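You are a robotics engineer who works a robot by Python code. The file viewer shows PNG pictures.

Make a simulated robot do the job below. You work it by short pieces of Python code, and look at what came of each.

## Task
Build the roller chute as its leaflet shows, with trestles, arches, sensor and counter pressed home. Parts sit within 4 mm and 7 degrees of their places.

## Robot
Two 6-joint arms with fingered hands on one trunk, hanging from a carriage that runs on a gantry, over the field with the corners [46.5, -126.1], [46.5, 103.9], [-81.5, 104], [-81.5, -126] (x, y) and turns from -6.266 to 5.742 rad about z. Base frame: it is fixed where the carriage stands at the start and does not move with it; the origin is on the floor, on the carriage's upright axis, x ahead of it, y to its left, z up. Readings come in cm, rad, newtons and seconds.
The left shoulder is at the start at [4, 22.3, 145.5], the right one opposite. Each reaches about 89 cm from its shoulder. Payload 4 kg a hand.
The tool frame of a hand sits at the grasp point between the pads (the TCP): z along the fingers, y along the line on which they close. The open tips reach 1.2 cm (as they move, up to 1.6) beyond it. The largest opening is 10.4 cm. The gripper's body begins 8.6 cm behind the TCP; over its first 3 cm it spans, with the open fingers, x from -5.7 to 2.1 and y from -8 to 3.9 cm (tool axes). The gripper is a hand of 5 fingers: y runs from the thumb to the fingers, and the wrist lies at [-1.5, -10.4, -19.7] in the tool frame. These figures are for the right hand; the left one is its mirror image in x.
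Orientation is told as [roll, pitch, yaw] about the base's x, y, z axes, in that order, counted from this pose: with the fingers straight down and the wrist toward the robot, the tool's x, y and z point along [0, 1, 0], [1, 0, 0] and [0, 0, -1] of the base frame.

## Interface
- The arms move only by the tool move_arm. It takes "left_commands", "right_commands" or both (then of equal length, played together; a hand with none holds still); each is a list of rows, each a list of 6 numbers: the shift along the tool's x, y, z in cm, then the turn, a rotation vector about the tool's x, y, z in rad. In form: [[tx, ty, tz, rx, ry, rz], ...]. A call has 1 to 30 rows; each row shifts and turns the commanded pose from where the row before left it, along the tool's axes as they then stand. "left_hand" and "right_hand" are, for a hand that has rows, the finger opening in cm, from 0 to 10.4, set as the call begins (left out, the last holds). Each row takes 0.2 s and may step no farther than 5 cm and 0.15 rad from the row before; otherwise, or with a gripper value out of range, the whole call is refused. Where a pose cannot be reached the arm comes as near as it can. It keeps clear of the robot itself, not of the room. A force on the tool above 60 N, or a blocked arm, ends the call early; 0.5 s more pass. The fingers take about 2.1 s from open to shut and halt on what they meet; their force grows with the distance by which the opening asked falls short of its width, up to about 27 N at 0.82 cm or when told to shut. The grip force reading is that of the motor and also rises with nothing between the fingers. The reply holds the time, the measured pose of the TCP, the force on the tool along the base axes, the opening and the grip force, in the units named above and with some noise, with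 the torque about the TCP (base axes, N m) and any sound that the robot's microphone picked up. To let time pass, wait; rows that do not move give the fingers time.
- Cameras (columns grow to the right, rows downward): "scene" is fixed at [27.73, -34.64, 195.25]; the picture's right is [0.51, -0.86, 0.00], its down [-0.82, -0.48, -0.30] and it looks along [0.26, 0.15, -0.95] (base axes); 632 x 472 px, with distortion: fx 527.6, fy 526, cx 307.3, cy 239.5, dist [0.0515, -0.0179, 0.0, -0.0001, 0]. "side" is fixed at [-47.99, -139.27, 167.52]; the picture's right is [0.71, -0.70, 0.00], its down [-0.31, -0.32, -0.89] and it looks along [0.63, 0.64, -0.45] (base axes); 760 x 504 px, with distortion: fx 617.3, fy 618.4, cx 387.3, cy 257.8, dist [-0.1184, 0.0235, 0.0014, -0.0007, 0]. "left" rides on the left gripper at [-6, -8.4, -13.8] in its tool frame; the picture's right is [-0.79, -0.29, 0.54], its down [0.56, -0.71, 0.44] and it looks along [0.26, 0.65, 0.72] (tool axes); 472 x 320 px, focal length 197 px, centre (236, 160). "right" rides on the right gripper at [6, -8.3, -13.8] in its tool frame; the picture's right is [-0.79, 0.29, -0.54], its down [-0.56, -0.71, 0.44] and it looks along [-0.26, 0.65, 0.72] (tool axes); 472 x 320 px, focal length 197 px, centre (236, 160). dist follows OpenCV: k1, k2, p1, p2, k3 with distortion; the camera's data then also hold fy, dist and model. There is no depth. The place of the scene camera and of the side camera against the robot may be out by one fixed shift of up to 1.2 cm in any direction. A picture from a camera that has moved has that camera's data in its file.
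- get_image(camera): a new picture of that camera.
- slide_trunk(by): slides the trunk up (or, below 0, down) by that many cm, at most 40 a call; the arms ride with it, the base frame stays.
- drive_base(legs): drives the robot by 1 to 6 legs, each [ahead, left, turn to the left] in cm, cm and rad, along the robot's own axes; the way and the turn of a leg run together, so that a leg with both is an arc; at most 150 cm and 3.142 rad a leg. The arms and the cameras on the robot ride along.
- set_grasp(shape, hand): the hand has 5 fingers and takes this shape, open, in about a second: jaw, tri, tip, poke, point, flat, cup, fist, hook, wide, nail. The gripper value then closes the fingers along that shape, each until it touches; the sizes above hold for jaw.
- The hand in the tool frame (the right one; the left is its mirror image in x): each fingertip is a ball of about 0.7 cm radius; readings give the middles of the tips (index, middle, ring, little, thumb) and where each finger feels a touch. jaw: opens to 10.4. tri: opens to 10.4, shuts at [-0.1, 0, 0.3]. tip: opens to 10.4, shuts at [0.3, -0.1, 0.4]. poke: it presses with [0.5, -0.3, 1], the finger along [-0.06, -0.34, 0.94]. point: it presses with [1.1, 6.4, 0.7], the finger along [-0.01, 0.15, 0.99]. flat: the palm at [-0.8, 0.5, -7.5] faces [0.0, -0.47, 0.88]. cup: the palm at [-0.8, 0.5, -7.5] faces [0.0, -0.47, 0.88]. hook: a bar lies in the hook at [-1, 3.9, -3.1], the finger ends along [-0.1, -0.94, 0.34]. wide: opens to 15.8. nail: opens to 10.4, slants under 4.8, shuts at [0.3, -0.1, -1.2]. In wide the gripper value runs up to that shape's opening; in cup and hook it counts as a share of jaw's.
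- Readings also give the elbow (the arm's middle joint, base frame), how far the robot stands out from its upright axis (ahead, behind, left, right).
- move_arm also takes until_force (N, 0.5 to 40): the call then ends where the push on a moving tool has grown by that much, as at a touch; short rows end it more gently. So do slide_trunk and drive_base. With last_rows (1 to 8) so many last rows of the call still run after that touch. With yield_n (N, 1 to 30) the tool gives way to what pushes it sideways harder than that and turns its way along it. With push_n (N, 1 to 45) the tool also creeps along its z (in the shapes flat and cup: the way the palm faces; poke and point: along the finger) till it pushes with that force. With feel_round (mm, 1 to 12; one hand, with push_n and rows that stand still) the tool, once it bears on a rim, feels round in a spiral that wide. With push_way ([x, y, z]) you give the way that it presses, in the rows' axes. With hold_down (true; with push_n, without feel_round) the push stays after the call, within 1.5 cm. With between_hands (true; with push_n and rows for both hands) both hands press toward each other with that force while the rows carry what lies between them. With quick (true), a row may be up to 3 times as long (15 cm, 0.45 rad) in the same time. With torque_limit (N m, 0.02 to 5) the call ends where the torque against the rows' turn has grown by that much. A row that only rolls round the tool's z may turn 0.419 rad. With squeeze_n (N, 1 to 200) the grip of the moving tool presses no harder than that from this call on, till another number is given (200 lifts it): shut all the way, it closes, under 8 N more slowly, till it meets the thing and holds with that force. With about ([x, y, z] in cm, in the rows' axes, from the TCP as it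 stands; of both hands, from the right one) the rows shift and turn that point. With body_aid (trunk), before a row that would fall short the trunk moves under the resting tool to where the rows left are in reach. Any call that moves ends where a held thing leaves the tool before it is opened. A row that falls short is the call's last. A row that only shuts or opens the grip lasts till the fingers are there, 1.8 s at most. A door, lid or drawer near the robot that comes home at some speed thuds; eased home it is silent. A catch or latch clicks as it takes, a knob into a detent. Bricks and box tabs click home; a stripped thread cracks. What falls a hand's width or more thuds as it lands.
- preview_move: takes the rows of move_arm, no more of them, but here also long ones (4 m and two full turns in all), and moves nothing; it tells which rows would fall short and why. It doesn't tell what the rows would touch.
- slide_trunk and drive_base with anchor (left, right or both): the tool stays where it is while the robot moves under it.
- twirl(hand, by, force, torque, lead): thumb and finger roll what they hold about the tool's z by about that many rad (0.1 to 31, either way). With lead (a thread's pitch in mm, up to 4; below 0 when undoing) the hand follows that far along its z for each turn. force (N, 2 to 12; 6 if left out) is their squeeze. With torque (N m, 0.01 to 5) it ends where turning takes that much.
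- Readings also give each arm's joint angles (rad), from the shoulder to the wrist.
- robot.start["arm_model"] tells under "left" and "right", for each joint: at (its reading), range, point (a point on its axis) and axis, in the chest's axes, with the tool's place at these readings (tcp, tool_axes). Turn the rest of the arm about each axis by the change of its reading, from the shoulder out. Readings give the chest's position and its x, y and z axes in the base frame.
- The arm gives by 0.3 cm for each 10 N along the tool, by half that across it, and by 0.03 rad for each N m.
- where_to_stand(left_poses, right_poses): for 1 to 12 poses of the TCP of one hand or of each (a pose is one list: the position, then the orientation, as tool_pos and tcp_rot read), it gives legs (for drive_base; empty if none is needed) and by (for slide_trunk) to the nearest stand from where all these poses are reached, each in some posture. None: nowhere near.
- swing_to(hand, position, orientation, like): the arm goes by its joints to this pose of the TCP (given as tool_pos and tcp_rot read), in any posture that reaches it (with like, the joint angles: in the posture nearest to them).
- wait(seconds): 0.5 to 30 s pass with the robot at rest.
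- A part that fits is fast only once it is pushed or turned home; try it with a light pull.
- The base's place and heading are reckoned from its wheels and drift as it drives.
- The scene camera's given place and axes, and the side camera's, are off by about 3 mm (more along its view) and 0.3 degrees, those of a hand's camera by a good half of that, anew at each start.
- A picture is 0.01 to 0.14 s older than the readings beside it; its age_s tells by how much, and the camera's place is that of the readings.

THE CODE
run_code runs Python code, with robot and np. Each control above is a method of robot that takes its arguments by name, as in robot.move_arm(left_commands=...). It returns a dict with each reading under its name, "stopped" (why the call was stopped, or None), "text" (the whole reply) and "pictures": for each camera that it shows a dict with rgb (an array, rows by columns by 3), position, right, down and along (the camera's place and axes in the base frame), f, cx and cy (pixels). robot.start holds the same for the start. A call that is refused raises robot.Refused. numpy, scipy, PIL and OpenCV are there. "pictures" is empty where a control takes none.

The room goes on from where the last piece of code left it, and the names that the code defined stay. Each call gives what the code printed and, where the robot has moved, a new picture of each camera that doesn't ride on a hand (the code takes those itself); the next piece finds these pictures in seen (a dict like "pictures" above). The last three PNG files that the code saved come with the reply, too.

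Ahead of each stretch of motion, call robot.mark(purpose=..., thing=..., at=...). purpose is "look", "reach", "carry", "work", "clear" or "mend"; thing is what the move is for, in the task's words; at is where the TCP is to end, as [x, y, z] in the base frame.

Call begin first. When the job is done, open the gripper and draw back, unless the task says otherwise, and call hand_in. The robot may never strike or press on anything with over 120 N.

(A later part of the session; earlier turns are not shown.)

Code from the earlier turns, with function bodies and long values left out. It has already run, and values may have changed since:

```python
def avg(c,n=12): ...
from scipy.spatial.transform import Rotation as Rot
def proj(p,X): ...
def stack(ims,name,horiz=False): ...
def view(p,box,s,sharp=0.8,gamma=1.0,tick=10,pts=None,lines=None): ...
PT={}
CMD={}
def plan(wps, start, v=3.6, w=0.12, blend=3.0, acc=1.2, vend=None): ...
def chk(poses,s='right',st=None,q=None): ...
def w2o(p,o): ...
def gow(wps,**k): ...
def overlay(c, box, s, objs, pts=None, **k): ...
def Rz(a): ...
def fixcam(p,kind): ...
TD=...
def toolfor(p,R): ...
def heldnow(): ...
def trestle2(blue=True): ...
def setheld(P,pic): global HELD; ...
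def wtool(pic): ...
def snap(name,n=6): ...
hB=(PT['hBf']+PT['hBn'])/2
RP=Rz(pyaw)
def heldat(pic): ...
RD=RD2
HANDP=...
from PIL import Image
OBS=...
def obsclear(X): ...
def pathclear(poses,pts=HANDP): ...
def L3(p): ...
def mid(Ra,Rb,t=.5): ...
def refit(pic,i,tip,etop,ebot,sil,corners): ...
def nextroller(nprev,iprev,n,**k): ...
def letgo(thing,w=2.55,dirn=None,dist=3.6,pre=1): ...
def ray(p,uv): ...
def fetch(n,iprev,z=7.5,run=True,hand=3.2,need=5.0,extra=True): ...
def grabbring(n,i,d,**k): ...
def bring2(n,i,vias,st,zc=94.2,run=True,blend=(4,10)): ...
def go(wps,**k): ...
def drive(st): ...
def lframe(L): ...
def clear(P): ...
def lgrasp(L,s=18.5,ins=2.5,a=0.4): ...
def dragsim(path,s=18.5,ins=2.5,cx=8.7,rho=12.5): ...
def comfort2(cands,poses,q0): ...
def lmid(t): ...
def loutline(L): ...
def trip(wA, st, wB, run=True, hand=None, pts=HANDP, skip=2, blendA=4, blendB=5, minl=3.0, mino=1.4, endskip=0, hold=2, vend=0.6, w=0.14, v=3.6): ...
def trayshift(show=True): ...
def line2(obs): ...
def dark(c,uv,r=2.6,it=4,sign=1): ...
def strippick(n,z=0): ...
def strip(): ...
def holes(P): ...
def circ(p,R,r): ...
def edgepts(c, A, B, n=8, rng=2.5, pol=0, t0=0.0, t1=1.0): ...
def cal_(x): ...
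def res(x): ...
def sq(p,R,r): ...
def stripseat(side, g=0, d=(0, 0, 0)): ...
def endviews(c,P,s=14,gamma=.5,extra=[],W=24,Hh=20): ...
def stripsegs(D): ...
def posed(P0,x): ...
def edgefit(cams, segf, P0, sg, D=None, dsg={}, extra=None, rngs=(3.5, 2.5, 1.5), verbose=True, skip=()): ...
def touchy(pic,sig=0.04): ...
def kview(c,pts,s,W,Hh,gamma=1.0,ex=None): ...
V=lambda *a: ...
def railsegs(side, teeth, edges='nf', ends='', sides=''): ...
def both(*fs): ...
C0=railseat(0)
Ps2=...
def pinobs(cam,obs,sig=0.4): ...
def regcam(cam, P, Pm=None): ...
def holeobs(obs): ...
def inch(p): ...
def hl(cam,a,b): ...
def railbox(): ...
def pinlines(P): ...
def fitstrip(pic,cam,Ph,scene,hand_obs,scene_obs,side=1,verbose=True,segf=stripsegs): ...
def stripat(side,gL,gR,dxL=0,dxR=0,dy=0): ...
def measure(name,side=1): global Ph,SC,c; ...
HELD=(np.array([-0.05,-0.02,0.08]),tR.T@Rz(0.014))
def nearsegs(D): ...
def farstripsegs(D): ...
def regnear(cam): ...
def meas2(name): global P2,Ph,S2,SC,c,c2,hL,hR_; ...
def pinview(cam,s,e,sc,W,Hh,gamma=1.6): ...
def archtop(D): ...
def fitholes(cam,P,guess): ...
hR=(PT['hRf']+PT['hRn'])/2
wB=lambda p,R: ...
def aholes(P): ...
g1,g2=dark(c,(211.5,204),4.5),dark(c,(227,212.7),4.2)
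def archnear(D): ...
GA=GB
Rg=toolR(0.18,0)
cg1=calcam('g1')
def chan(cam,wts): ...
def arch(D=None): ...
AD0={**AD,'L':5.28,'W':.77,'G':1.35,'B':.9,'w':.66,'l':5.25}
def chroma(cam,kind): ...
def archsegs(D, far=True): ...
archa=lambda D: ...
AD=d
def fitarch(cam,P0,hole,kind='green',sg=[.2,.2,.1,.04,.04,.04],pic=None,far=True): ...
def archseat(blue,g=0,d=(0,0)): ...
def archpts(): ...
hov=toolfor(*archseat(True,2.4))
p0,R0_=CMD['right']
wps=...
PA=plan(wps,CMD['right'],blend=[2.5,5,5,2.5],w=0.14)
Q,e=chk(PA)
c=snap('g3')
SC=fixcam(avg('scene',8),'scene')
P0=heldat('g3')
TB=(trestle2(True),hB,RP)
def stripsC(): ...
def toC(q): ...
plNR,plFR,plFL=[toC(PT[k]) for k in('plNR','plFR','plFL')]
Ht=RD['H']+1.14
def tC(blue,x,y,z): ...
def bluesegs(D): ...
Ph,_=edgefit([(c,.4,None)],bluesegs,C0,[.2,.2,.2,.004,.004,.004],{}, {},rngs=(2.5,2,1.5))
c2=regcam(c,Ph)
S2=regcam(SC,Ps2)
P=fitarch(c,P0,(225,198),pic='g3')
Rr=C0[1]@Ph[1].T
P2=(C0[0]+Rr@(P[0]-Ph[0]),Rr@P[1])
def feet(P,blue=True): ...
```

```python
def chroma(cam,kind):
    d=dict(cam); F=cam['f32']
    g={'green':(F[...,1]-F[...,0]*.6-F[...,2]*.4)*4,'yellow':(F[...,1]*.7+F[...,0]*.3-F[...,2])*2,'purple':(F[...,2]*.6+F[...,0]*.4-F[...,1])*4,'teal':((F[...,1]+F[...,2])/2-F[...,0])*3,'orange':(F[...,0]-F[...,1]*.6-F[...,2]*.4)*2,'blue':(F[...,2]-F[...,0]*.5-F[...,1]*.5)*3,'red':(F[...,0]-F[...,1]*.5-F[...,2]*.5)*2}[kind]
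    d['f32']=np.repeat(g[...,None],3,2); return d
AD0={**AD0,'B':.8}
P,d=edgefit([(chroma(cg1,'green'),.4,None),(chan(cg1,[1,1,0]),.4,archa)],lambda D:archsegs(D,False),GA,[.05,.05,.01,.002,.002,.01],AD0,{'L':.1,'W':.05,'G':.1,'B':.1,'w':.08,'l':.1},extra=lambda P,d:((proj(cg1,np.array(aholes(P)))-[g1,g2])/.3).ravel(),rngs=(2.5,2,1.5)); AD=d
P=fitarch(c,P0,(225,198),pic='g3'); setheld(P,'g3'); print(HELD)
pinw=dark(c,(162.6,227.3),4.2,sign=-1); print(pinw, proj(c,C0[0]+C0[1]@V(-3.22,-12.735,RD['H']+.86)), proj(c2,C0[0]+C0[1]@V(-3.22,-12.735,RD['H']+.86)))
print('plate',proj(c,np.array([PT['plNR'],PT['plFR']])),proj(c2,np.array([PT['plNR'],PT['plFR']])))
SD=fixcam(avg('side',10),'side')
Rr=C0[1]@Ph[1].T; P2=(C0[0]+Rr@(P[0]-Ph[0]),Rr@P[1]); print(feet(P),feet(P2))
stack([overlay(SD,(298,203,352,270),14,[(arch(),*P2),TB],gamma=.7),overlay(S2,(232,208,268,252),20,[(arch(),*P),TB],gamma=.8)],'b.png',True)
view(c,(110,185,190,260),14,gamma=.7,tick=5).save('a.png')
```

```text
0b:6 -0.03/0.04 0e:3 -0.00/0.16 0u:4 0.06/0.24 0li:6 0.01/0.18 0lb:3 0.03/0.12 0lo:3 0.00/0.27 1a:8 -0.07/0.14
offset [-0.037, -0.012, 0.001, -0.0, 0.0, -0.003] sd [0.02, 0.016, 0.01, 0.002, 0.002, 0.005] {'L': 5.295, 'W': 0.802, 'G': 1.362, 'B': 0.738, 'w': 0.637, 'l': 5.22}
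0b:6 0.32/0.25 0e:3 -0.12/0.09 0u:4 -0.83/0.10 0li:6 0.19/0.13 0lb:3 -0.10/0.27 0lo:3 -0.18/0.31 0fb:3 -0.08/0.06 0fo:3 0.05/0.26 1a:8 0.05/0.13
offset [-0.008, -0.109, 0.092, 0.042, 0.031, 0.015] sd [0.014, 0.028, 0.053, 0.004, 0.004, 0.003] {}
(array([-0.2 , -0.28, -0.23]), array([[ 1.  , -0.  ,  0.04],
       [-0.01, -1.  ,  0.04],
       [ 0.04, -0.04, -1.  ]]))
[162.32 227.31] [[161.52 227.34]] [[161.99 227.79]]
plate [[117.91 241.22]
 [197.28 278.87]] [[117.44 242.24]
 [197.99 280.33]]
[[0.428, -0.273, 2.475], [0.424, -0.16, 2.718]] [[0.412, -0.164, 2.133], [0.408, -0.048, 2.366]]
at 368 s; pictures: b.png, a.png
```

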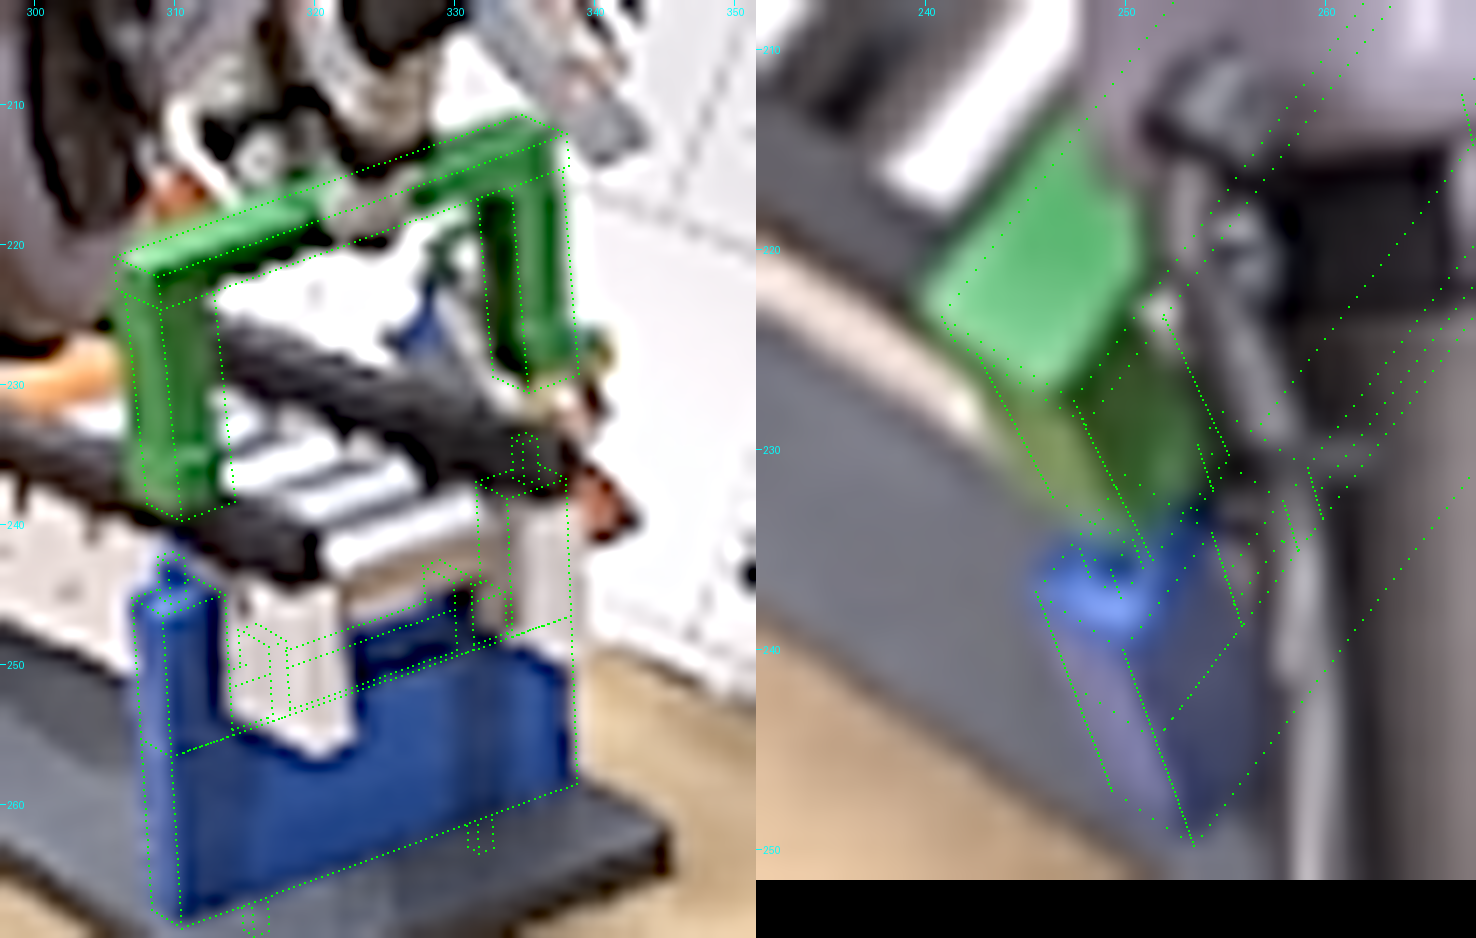

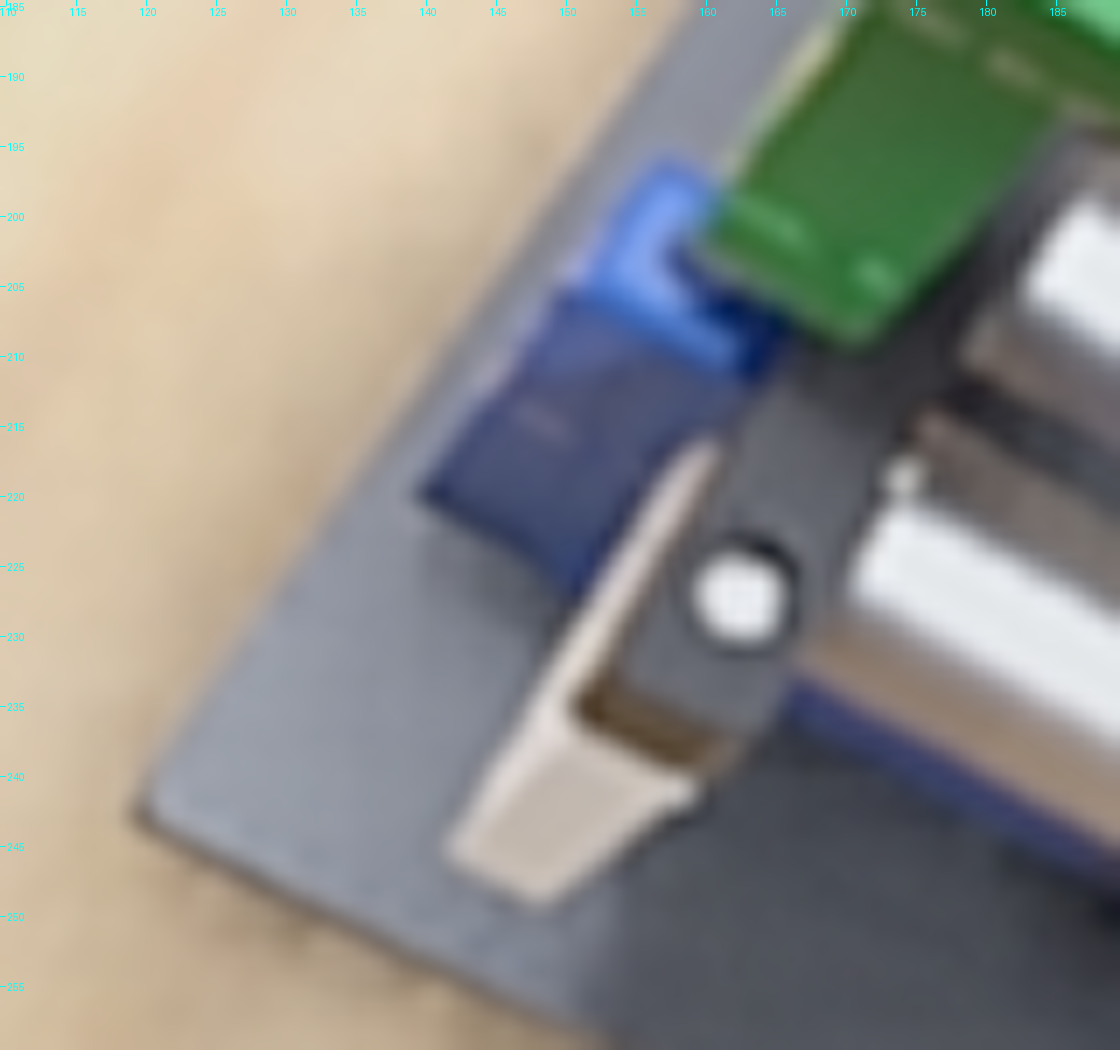

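```python
def scenearch(D):
    L,W,H,B,G=[D[k] for k in 'LWHBG']; w=D['w']; l=D['l']
    return [('sL',V(L-.3,-W,0),V(L-2.0,-W,0),4),('slo',V(l,-w,-2),V(l,-w,-H+1),4)]
def scenearch2(D):
    L,W=D['L'],D['W']
    return [('sR',V(L-.3,W,0),V(L-1.3,W,0),3),('sE',V(L,-W+.3,0),V(L,W-.3,0),3)]
def jointarch(pic,cam,Ph,scene,hole,blue=True,kind='green'):
    c2=regcam(cam,Ph); S2=regcam(scene,Ps2); h1=dark(cam,hole,4.8); P=fitarch(cam,heldat(pic),hole,kind,pic=pic)
    Rr=C0[1]@Ph[1].T; P2=(C0[0]+Rr@(P[0]-Ph[0]),Rr@P[1])
    P3,_=edgefit([(chroma(c2,kind),.5,None),(chan(c2,[1,1,0]),.5,archa),(chroma(S2,kind),.44,scenearch),(chan(S2,[1,1,0]),.44,scenearch2)],archsegs,P2,[.15,.15,.15,.02,.02,.02],AD,{},extra=lambda P,d:((proj(c2,aholes(P)[0])[0]-h1)/.4),rngs=(2.5,2,1.5))
    print('hand only',feet(P2,blue),'joint',feet(P3,blue)); return P3,P2,c2,S2
P3,P2,c2,S2=jointarch('g3',c,Ph,SC,(225,198))
Pm=((P3[0]+P2[0])/2+RP@V(0,.04,0),mid(P3[1],P2[1],.5)); print(feet(Pm))
setheld(Pm,'g3'); CMD['right']=w2o(*wtool('g3'))
r=gow([toolfor(*archseat(True,1.95))],v=0.5,w=0.02,hold=2)
c=snap('g4'); SC=fixcam(avg('scene',8),'scene')
Ph,_=edgefit([(c,.4,None)],bluesegs,C0,[.2,.2,.2,.004,.004,.004],{}, {},rngs=(2.5,2,1.5))
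P3,P2,c2,S2=jointarch('g4',c,Ph,SC,(225,198))
SD=fixcam(avg('side',10),'side')
stack([overlay(SD,(298,203,352,270),14,[(arch(),*P3),TB],gamma=.7),overlay(S2,(232,208,268,252),20,[(arch(),*P3),TB],gamma=.8)],'b.png',True)
overlay(c2,(125,155,275,275),8,[(arch(),*P3),TB,(stripsC(),*C0)],gamma=.7).save('a.png')
```

```text
0b:6 0.31/0.23 0e:3 -0.08/0.07 0u:4 -0.83/0.11 0li:6 0.19/0.13 0lb:3 -0.07/0.27 0lo:3 -0.17/0.31 0fb:3 -0.06/0.06 0fo:3 0.08/0.25 1a:8 0.05/0.14
offset [0.002, 0.007, 0.019, 0.0, -0.0, 0.001] sd [0.014, 0.03, 0.051, 0.004, 0.004, 0.003] {}
0b:6 0.36/0.20 0e:3 -0.05/0.06 0u:4 -0.99/0.10 0li:6 0.31/0.11 0lb:3 -0.38/0.26 0lo:3 -0.32/0.31 0fb:3 -0.24/0.05 0fo:3 0.00/0.26 1a:8 -0.15/0.08 2sL:4 1.19/0.06 2slo:4 -0.36/0.16 3sR:3 1.09/0.20 3sE:2 -1.61/0.13
offset [-0.0, -0.085, -0.148, 0.003, 0.005, -0.008] sd [0.017, 0.037, 0.064, 0.005, 0.005, 0.004] {}
hand only [[0.409, -0.177, 2.153], [0.405, -0.052, 2.384]] joint [[0.442, -0.081, 1.978], [0.437, -0.026, 2.26]]
[[0.425, -0.089, 2.065], [0.421, 0.001, 2.322]]
t 369.2 stop None pos [54.83, -6.46, 96.54] rot [0.043, -0.039, 1.496] F [-0.2, -0.8, -0.5] T [0.01, 0.01, 0.04] w 0.82 g 22.3 q [ 0.29  0.16  1.55  0.71 -1.42 -0.85]
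    right_mean force [-0.01, -0.09, -0.39]
    right_touch [[0.54, 0.67, 0.39], [-0.99, 0.7, 0.46], None, None, [0.02, -0.85, 0.32]]
    right joints allow a turn about the tool's z of [1.396, -1.571]
   err mm [-0.74  1.09 -0.14] mrad [ 1.55 -2.22 -0.94]
0so:6 0.22/0.71 0si:7 0.15/0.18 0si2:3 0.14/0.69 0se:3 0.07/0.15 0fi:3 0.36/0.07 0fe:3 -0.23/0.02 0fo:3 0.32/0.68 0rv:1 0.37/0.00 0rn:2 0.87/0.43 0rb:2 0.17/0.07 0to:5 -0.29/0.26 0tb:2 -0.29/0.26
offset [-0.036, -0.058, 0.309, -0.003, -0.004, 0.003] sd [0.02, 0.027, 0.069, 0.003, 0.003, 0.002] {}
0b:6 0.15/0.43 0e:3 -0.19/0.06 0u:4 -0.50/0.09 0li:6 0.11/0.22 0lb:3 -0.06/0.28 0lo:3 -0.19/0.40 0fb:3 -0.24/0.18 0fo:3 -0.15/0.14 1a:8 0.07/0.10
offset [-0.014, 0.122, 0.312, 0.009, -0.009, -0.01] sd [0.014, 0.032, 0.056, 0.004, 0.004, 0.004] {}
0b:6 0.16/0.40 0e:3 -0.20/0.05 0u:4 -0.65/0.05 0li:6 0.26/0.25 0lb:3 -0.40/0.27 0lo:3 -0.35/0.22 0fb:3 -0.46/0.24 0fo:3 -0.22/0.15 1a:8 -0.10/0.01 2sL:4 0.89/0.05 2slo:4 -0.68/0.14 3sR:3 0.68/0.07 3sE:2 0.15/0.12
offset [-0.006, -0.066, -0.125, 0.002, 0.001, -0.007] sd [0.017, 0.036, 0.061, 0.005, 0.005, 0.004] {}
hand only [[-0.083, 0.016, 1.957], [-0.085, -0.116, 1.858]] joint [[-0.071, 0.104, 1.826], [-0.074, -0.096, 1.738]]
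at 369 s; pictures: scene, side, b.png, a.png
```

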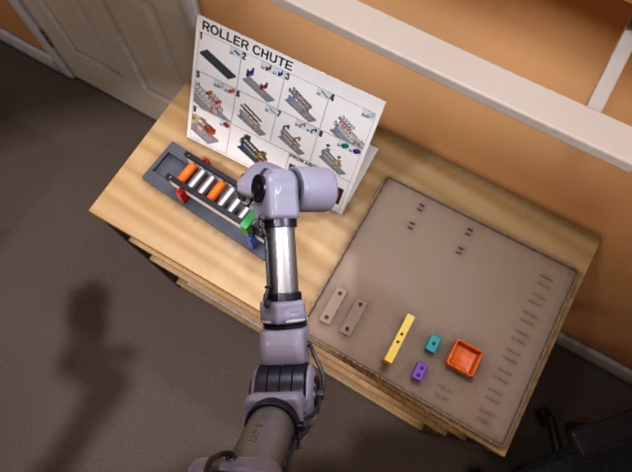

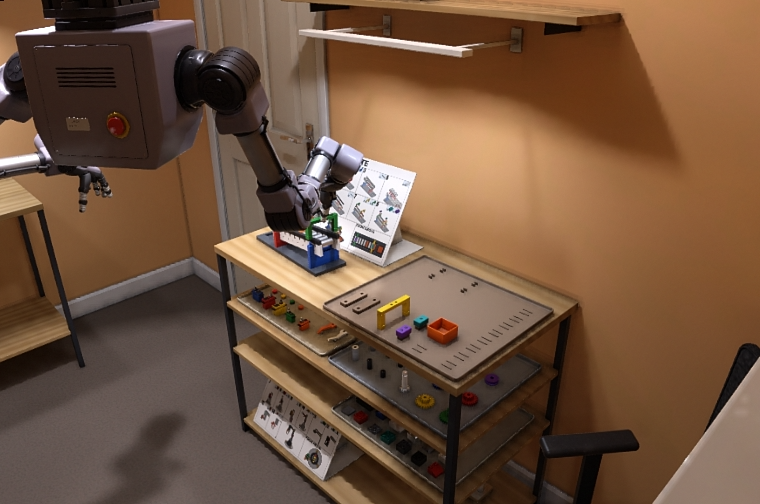

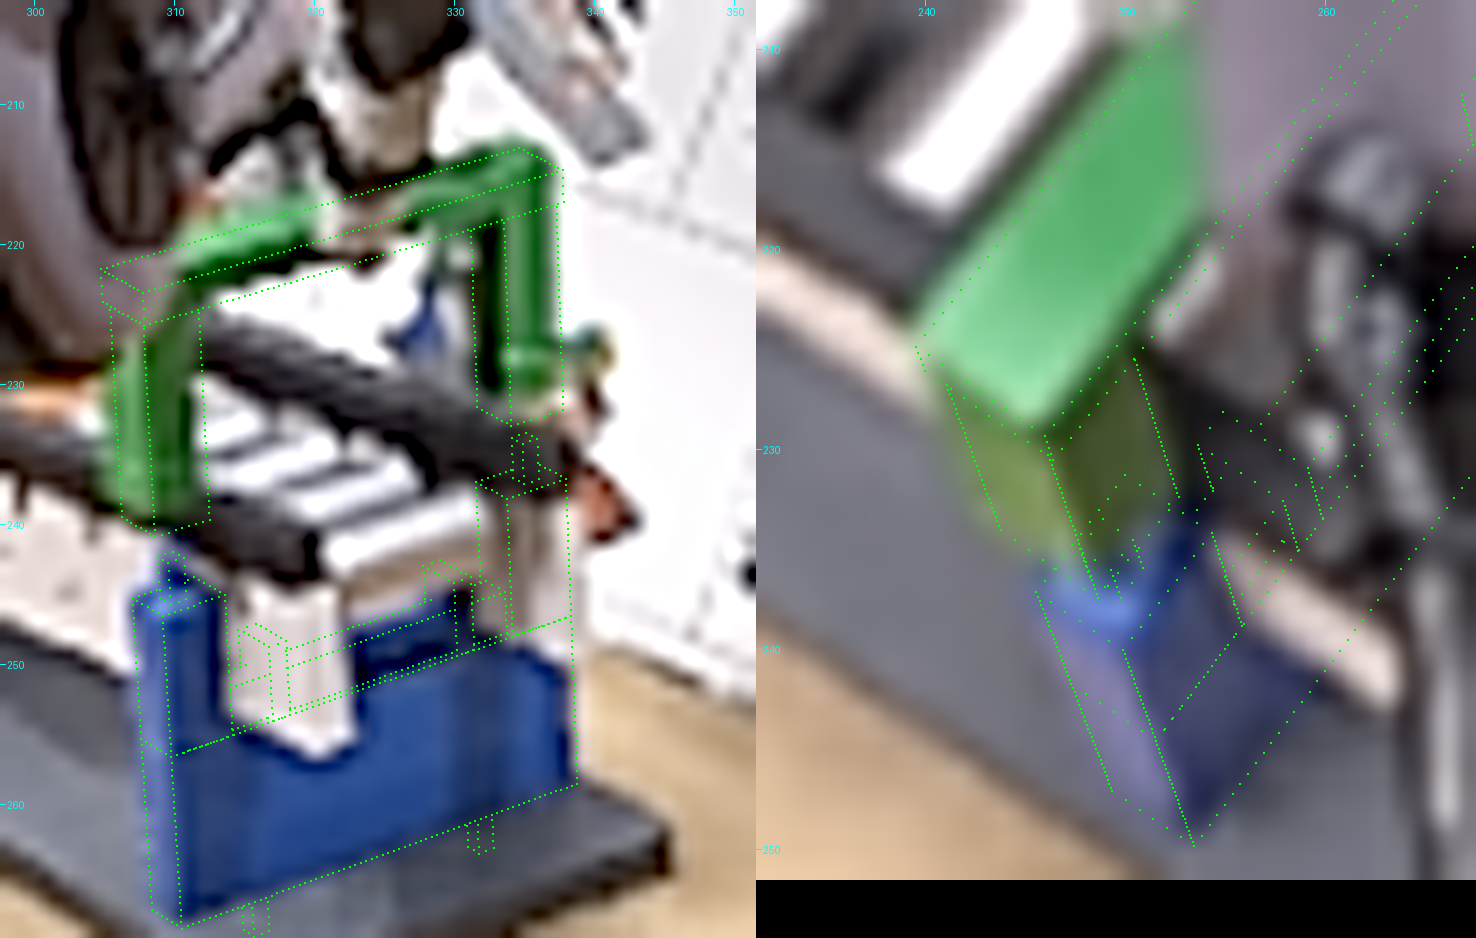

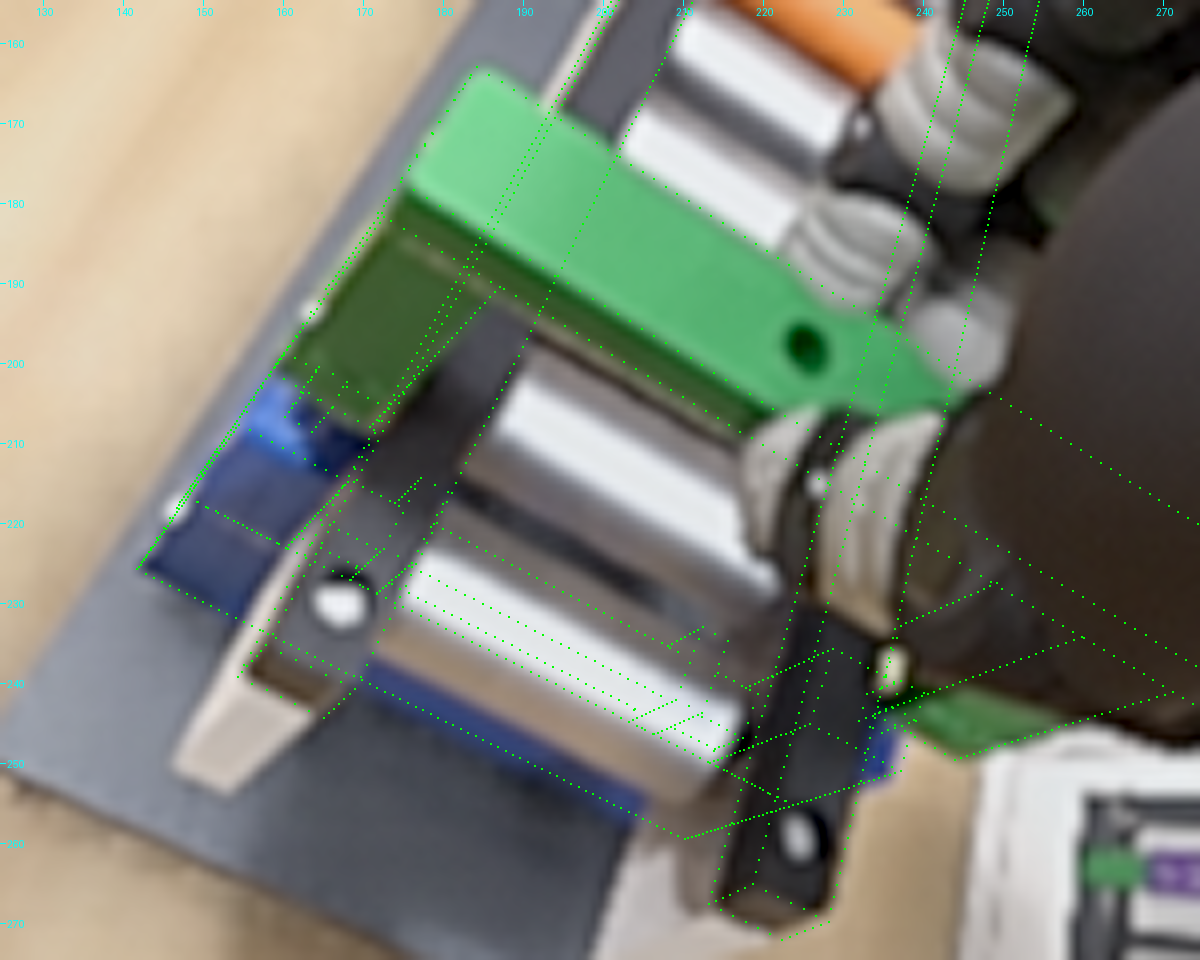

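```python
def rowcen(cam,kind,vs,u0,u1):
    g=chroma(cam,kind)['f32'][...,0]; out=[]
    for v in vs:
        p=g[v,u0:u1].copy(); p=np.clip(p,0,None); m=np.median(np.sort(p)[-5:]); q=np.clip(p/m,0,1); q[q<.1]=0
        out.append(((q*np.arange(u0,u1)).sum()/q.sum(),q.sum()))
    return np.array(out)
def axisu(cam,A,B,vs):
    a,b=proj(cam,np.array([A,B])); return a[0]+(np.array(vs)-a[1])*(b[0]-a[0])/(b[1]-a[1])
SD=fixcam(avg('side',16),'side')
pN,pF=hB+RP@V(-4.61,0,0),hB+RP@V(4.61,0,0)
vs=list(range(228,238)); a=rowcen(SD,'green',vs,301,317); print('near leg',np.round(a[:,0]-axisu(SD,pN,pN+[0,0,12],vs),2),a[:,1].round(1))
vs=list(range(247,253)); a=rowcen(SD,'blue',vs,303,317); q=hB+RP@V(-4.475,0,0); print('near post',np.round(a[:,0]-axisu(SD,q,q+[0,0,12],vs),2),a[:,1].round(1))
vs=list(range(220,226)); a=rowcen(SD,'green',vs,328,341); print('far leg',np.round(a[:,0]-axisu(SD,pF,pF+[0,0,12],vs),2),a[:,1].round(1))
vs=list(range(252,257)); a=rowcen(SD,'blue',vs,302,343); print('body',np.round(a[:,0]-axisu(SD,hB,hB+[0,0,12],vs),2))
print(proj(SD,np.array([pN,pN+RP@V(1,0,0),pN+RP@V(0,1,0),pN+V(0,0,1)])))
def g8(cam,kind,box,s): 
    g=chroma(cam,kind)['f32'][...,0][box[1]:box[3],box[0]:box[2]]; return np.clip(g*.8+20,0,255)
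b=(298,208,348,270); Image.fromarray(np.dstack([0*g8(SD,'green',b,1),g8(SD,'green',b,1),g8(SD,'blue',b,1)]).astype(np.uint8)).resize((50*14,62*14),Image.BICUBIC).save('a.png')
```

```text
near leg [-0.41 -0.84 -1.08 -1.18 -1.24 -1.38 -1.42 -1.43 -1.44 -1.43] [5.7 6.  5.6 5.6 5.7 5.9 6.  6.1 6.2 6.3]
near post [-0.72 -0.71 -0.74 -0.83 -1.15 -1.34] [5.8 5.9 5.9 6.1 6.5 6.8]
far leg [-0.93 -0.5  -0.06  0.28  0.28  0.39] [6.5 5.8 5.3 4.9 4.9 5.1]
body [ 0.2   0.16 -0.08 -0.52 -1.  ]
[[311.26 267.53]
 [314.01 266.52]
 [309.39 266.35]
 [311.08 264.57]]
at 369 s; pictures: a.png
```

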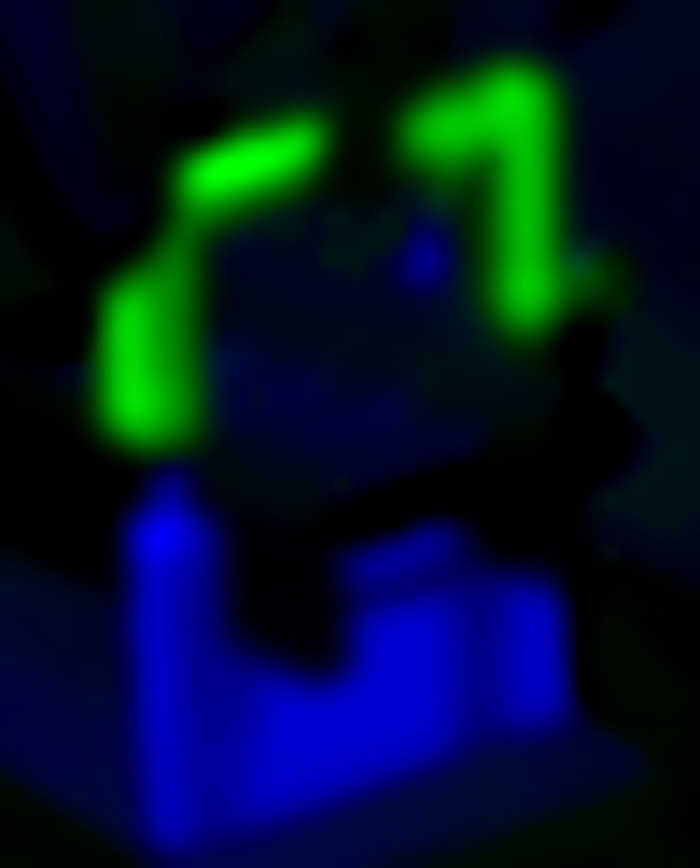

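```python
def archfromfeet(n,f,P,blue=True):
    # pose with P's roll whose feet lie at the offsets n (near) and f (far)
    H=TD['H']+(TD['dH'] if blue else 0); o=(hB if blue else hR)+V(0,0,H)
    a,b=o+RP@(V(*n)+V(-4.61,0,0)),o+RP@(V(*f)+V(4.61,0,0)); x=(a-b)/np.linalg.norm(a-b); z=P[1][:,2]-x*(x@P[1][:,2]); z/=np.linalg.norm(z)
    R=np.c_[x,np.cross(z,x),z]; return (a+b)/2+z*AD['H'],R
print(Rot.from_matrix(archseat(True)[1].T@P3[1]).as_rotvec())
Pm=archfromfeet((-.08,.14,2.05),(-.08,-.04,1.97),P3); setheld(Pm,'g4'); CMD['right']=w2o(*wtool('g4'))
r=gow([toolfor(*archseat(True,1.9)),toolfor(*archseat(True,0.35))],v=0.3,w=0.01,blend=0.05,hold=1,until_force=4)
def look(name,blue=True,kind='green',box=(125,155,275,275)):
    global c,SC,SD,Ph,P3,P2,c2,S2
    c=snap(name); SC=fixcam(avg('scene',8),'scene'); SD=fixcam(avg('side',12),'side'); print('by arm',feet(heldat(name),blue))
    Ph,_=edgefit([(c,.4,None)],bluesegs,C0,[.2,.2,.12,.004,.004,.004],{}, {},rngs=(2.5,2,1.5))
    P3,P2,c2,S2=jointarch(name,c,Ph,SC,(225,198),blue,kind)
    stack([view(SD,(298,208,352,270),14,gamma=.7),view(S2,(232,208,268,252),20,gamma=.8)],'b.png',True)
    view(c2,box,8,gamma=.7).save('a.png')
look('g5')
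```

```text
[ 0.01 -0.01 -0.02]
t 372.0 stop None pos [54.69, -6.52, 94.88] rot [0.033, -0.042, 1.517] F [0.8, -0.3, -0.7] T [0.0, 0.0, -0.05] w 0.82 g 22.0 q [ 0.28  0.16  1.5   0.72 -1.38 -0.91]
    right_touch [[0.63, 0.74, 0.33], [-0.96, 0.59, 0.39], None, None, [0.06, -0.88, 0.32]]
    right joints allow a turn about the tool's z of [1.396, -1.396]
   err mm [-1.24 -0.38  0.65] mrad [-0.47 -1.1  -0.91]
by arm [[-0.115, -0.045, 0.41], [-0.115, -0.053, 0.421]]
0so:7 0.20/0.54 0si:8 0.17/0.14 0si2:3 0.21/0.82 0se:3 0.26/0.21 0fi:2 0.63/0.03 0fe:3 -0.74/0.28 0fo:2 0.31/0.07 0rv:3 0.14/0.10 0rn:2 1.01/0.41 0rb:2 0.21/0.05 0to:5 -0.30/0.17 0tb:2 -0.22/0.16
offset [-0.076, -0.075, 0.244, -0.005, -0.003, 0.003] sd [0.019, 0.025, 0.063, 0.003, 0.003, 0.002] {}
0b:6 0.26/0.13 0e:3 -0.19/0.05 0u:4 -0.16/0.41 0li:6 0.09/0.40 0lb:3 -0.11/0.01 0lo:3 0.01/0.21 0fb:3 -0.42/0.72 0fo:3 -0.14/0.11 1a:8 -0.10/0.10
offset [0.047, 0.132, 0.301, 0.004, 0.017, -0.002] sd [0.014, 0.032, 0.054, 0.004, 0.004, 0.003] {}
0b:6 0.28/0.11 0e:3 -0.18/0.05 0u:4 -0.28/0.42 0li:6 0.18/0.44 0lb:3 -0.39/0.06 0lo:3 -0.11/0.21 0fb:3 -0.58/0.72 0fo:3 -0.21/0.16 1a:8 -0.26/0.04 2sL:4 0.90/0.10 2slo:4 -0.54/0.19 3sR:3 0.59/0.05 3sE:3 -0.06/0.30
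offset [0.001, -0.065, -0.11, 0.002, 0.004, -0.006] sd [0.016, 0.035, 0.059, 0.005, 0.005, 0.004] {}
hand only [[-0.008, -0.142, 0.346], [-0.009, -0.203, 0.491]] joint [[0.015, -0.058, 0.219], [0.012, -0.178, 0.398]]
at 372 s; pictures: scene, side, b.png, a.png
```

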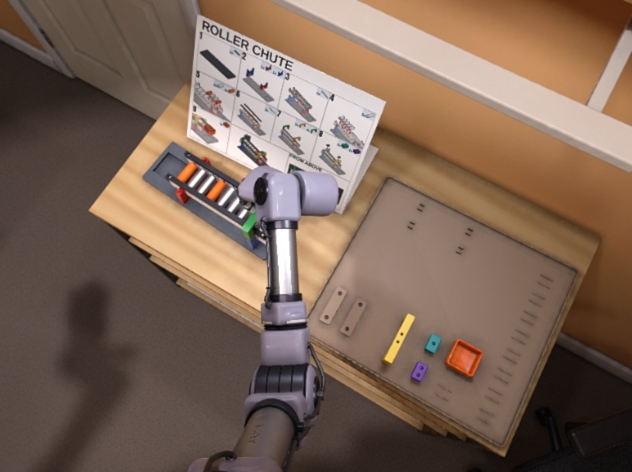

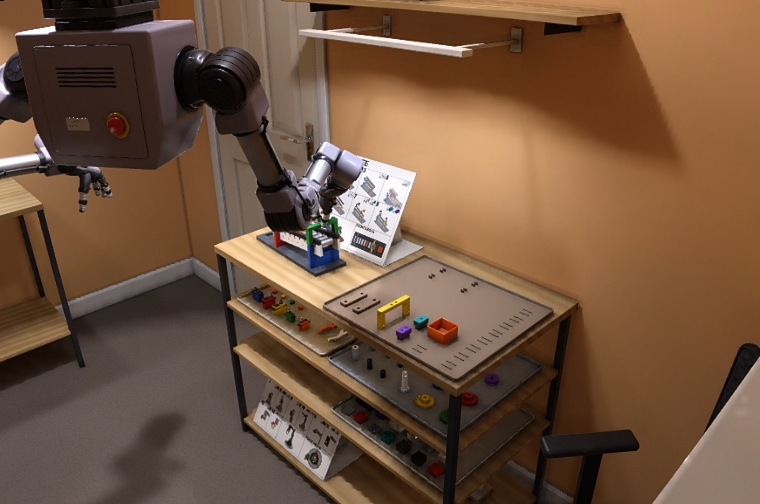

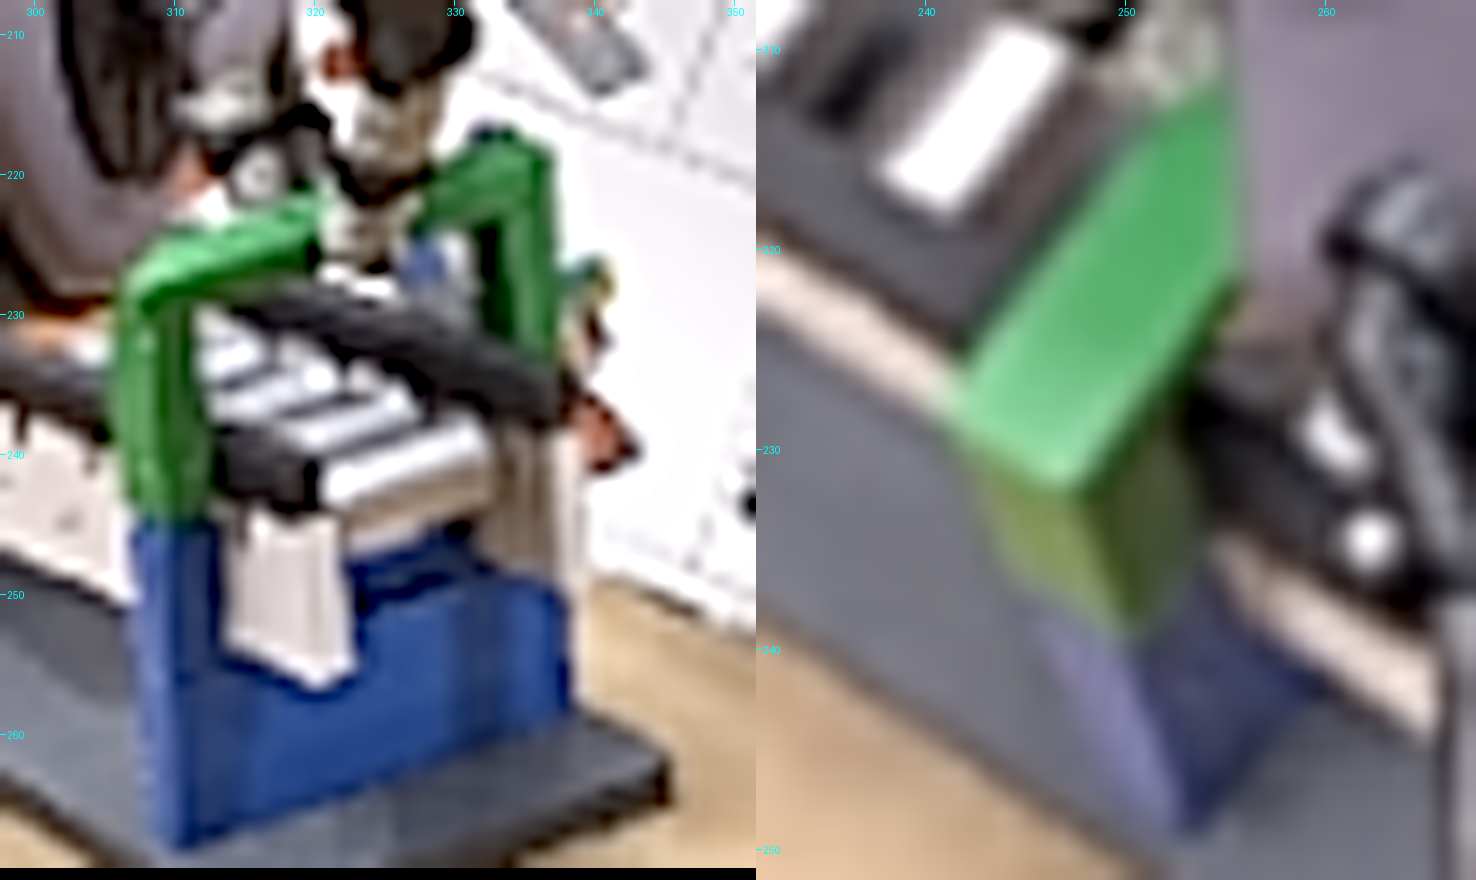

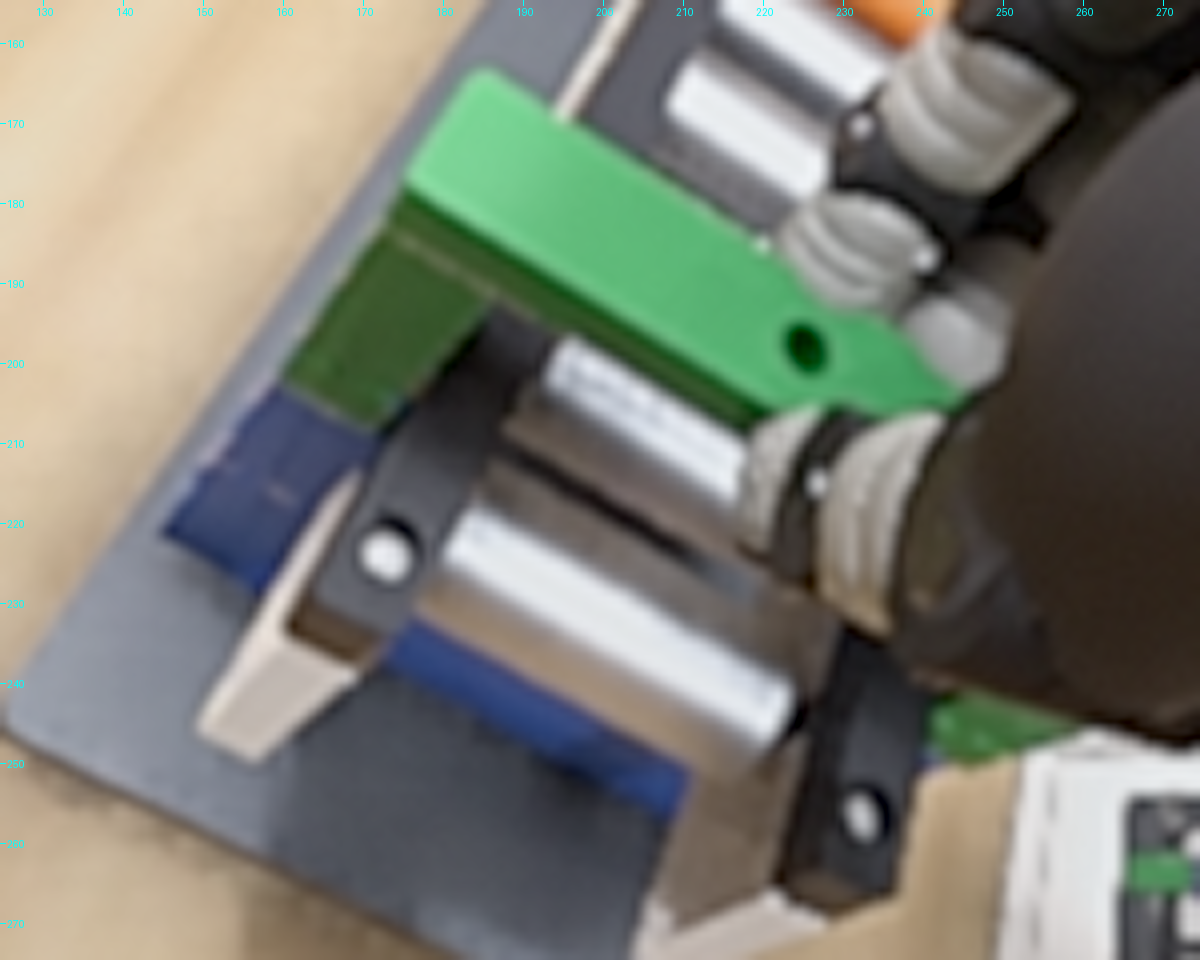

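```python
robot.mark(purpose='work',thing='green arch',at=L3(CMD['right'][0]-V(0,0,.45)))
p0,R0_=CMD['right']
r=go([(p0-V(0,0,1.2),R0_)],v=0.15,until_force=12)
print(r['text']); print(feet(heldnow()))
c=snap('g6'); view(c,(125,155,275,275),8,gamma=.7).save('a.png')
```

```text
t 374.1 stop stopped in row 8 (right hand): the force on the tool changed by as much as was asked; the commanded pose now lies on the row's line, as far along as the tool got pos [54.87, -6.56, 94.55] rot [0.032, -0.044, 1.517] F [0.1, 0.0, 2.4] T [-0.03, -0.03, 0.02] w 0.83 g 22.0 q [ 0.28  0.16  1.49  0.72 -1.37 -0.92]
    right_touch [[0.63, 0.62, 0.43], [-0.98, 0.53, 0.37], None, None, [-0.03, -1.05, 0.3]]
    right joints allow a turn about the tool's z of [1.396, -1.396]
    heard snap
    stopped in row 8 (right hand) the force on the tool changed by as much as was asked; the commanded pose now lies on the row's line, as far along as the tool got
t: 374.1
left_tool_pos: [5.34, 35.56, 104.04]
left_tcp_rot: [0.0, -0.001, 0.603]
left_contact_force: [-0.6, -0.8, -0.4]
left_torque: [0.01, -0.04, -0.03]
left_width: 10.39
left_finger_force: 0.1
left_shape: jaw
left_fingertips: [[-1.09, 5.84, 0.36], [1.01, 5.92, 0.35], [3.13, 5.9, -0.08], [5.49, 5.53, -1.82], [-0.02, -5.89, 0.19]]
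left_joint angles: [-0.579, 0.925, 0.0, 2.269, 0.34, -0.941, 0.693]
left_elbow: [-34.2, 21.19, 126.54]
right_tool_pos: [54.87, -6.56, 94.55]
right_tcp_rot: [0.032, -0.044, 1.517]
right_contact_force: [0.1, 0.0, 2.4]
right_torque: [-0.03, -0.03, 0.02]
right_width: 0.83
right_finger_force: 22.0
right_shape: tri
right_fingertips: [[0.58, 1.1, 0.38], [-1.02, 1.09, 0.38], [-2.73, -0.44, -6.59], [-4.27, -0.69, -6.98], [0.03, -1.33, 0.28]]
right_touch: [[0.63, 0.62, 0.43], [-0.98, 0.53, 0.37], -, -, [-0.03, -1.05, 0.3]]
right_joint angles: [0.283, 0.159, 0.0, 1.491, 0.721, -1.374, -0.916]
right_elbow: [27.11, -30.7, 113.65]
right joints allow a turn about the tool's z of: [1.396, -1.396]
trunk travel left (down, up): [-78.8, 1.2]
robot x, y, heading: [-2.01, -17.32, 0.602]
stands out: [59.4, 12.3, 58.0, 39.0]
chest position: [-2.26, -17.15, 145.68]
chest axes: [[0.8249, 0.5653, 0.0001], [-0.5653, 0.8249, 0.0], [-0.0001, -0.0001, 1.0]]
heard: snap
stopped in row 8 (right hand): the force on the tool changed by as much as was asked; the commanded pose now lies on the row's line, as far along as the tool got
[[-0.057, -0.051, 0.001], [-0.057, -0.063, 0.018]]
at 374 s; pictures: scene, side, a.png
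```

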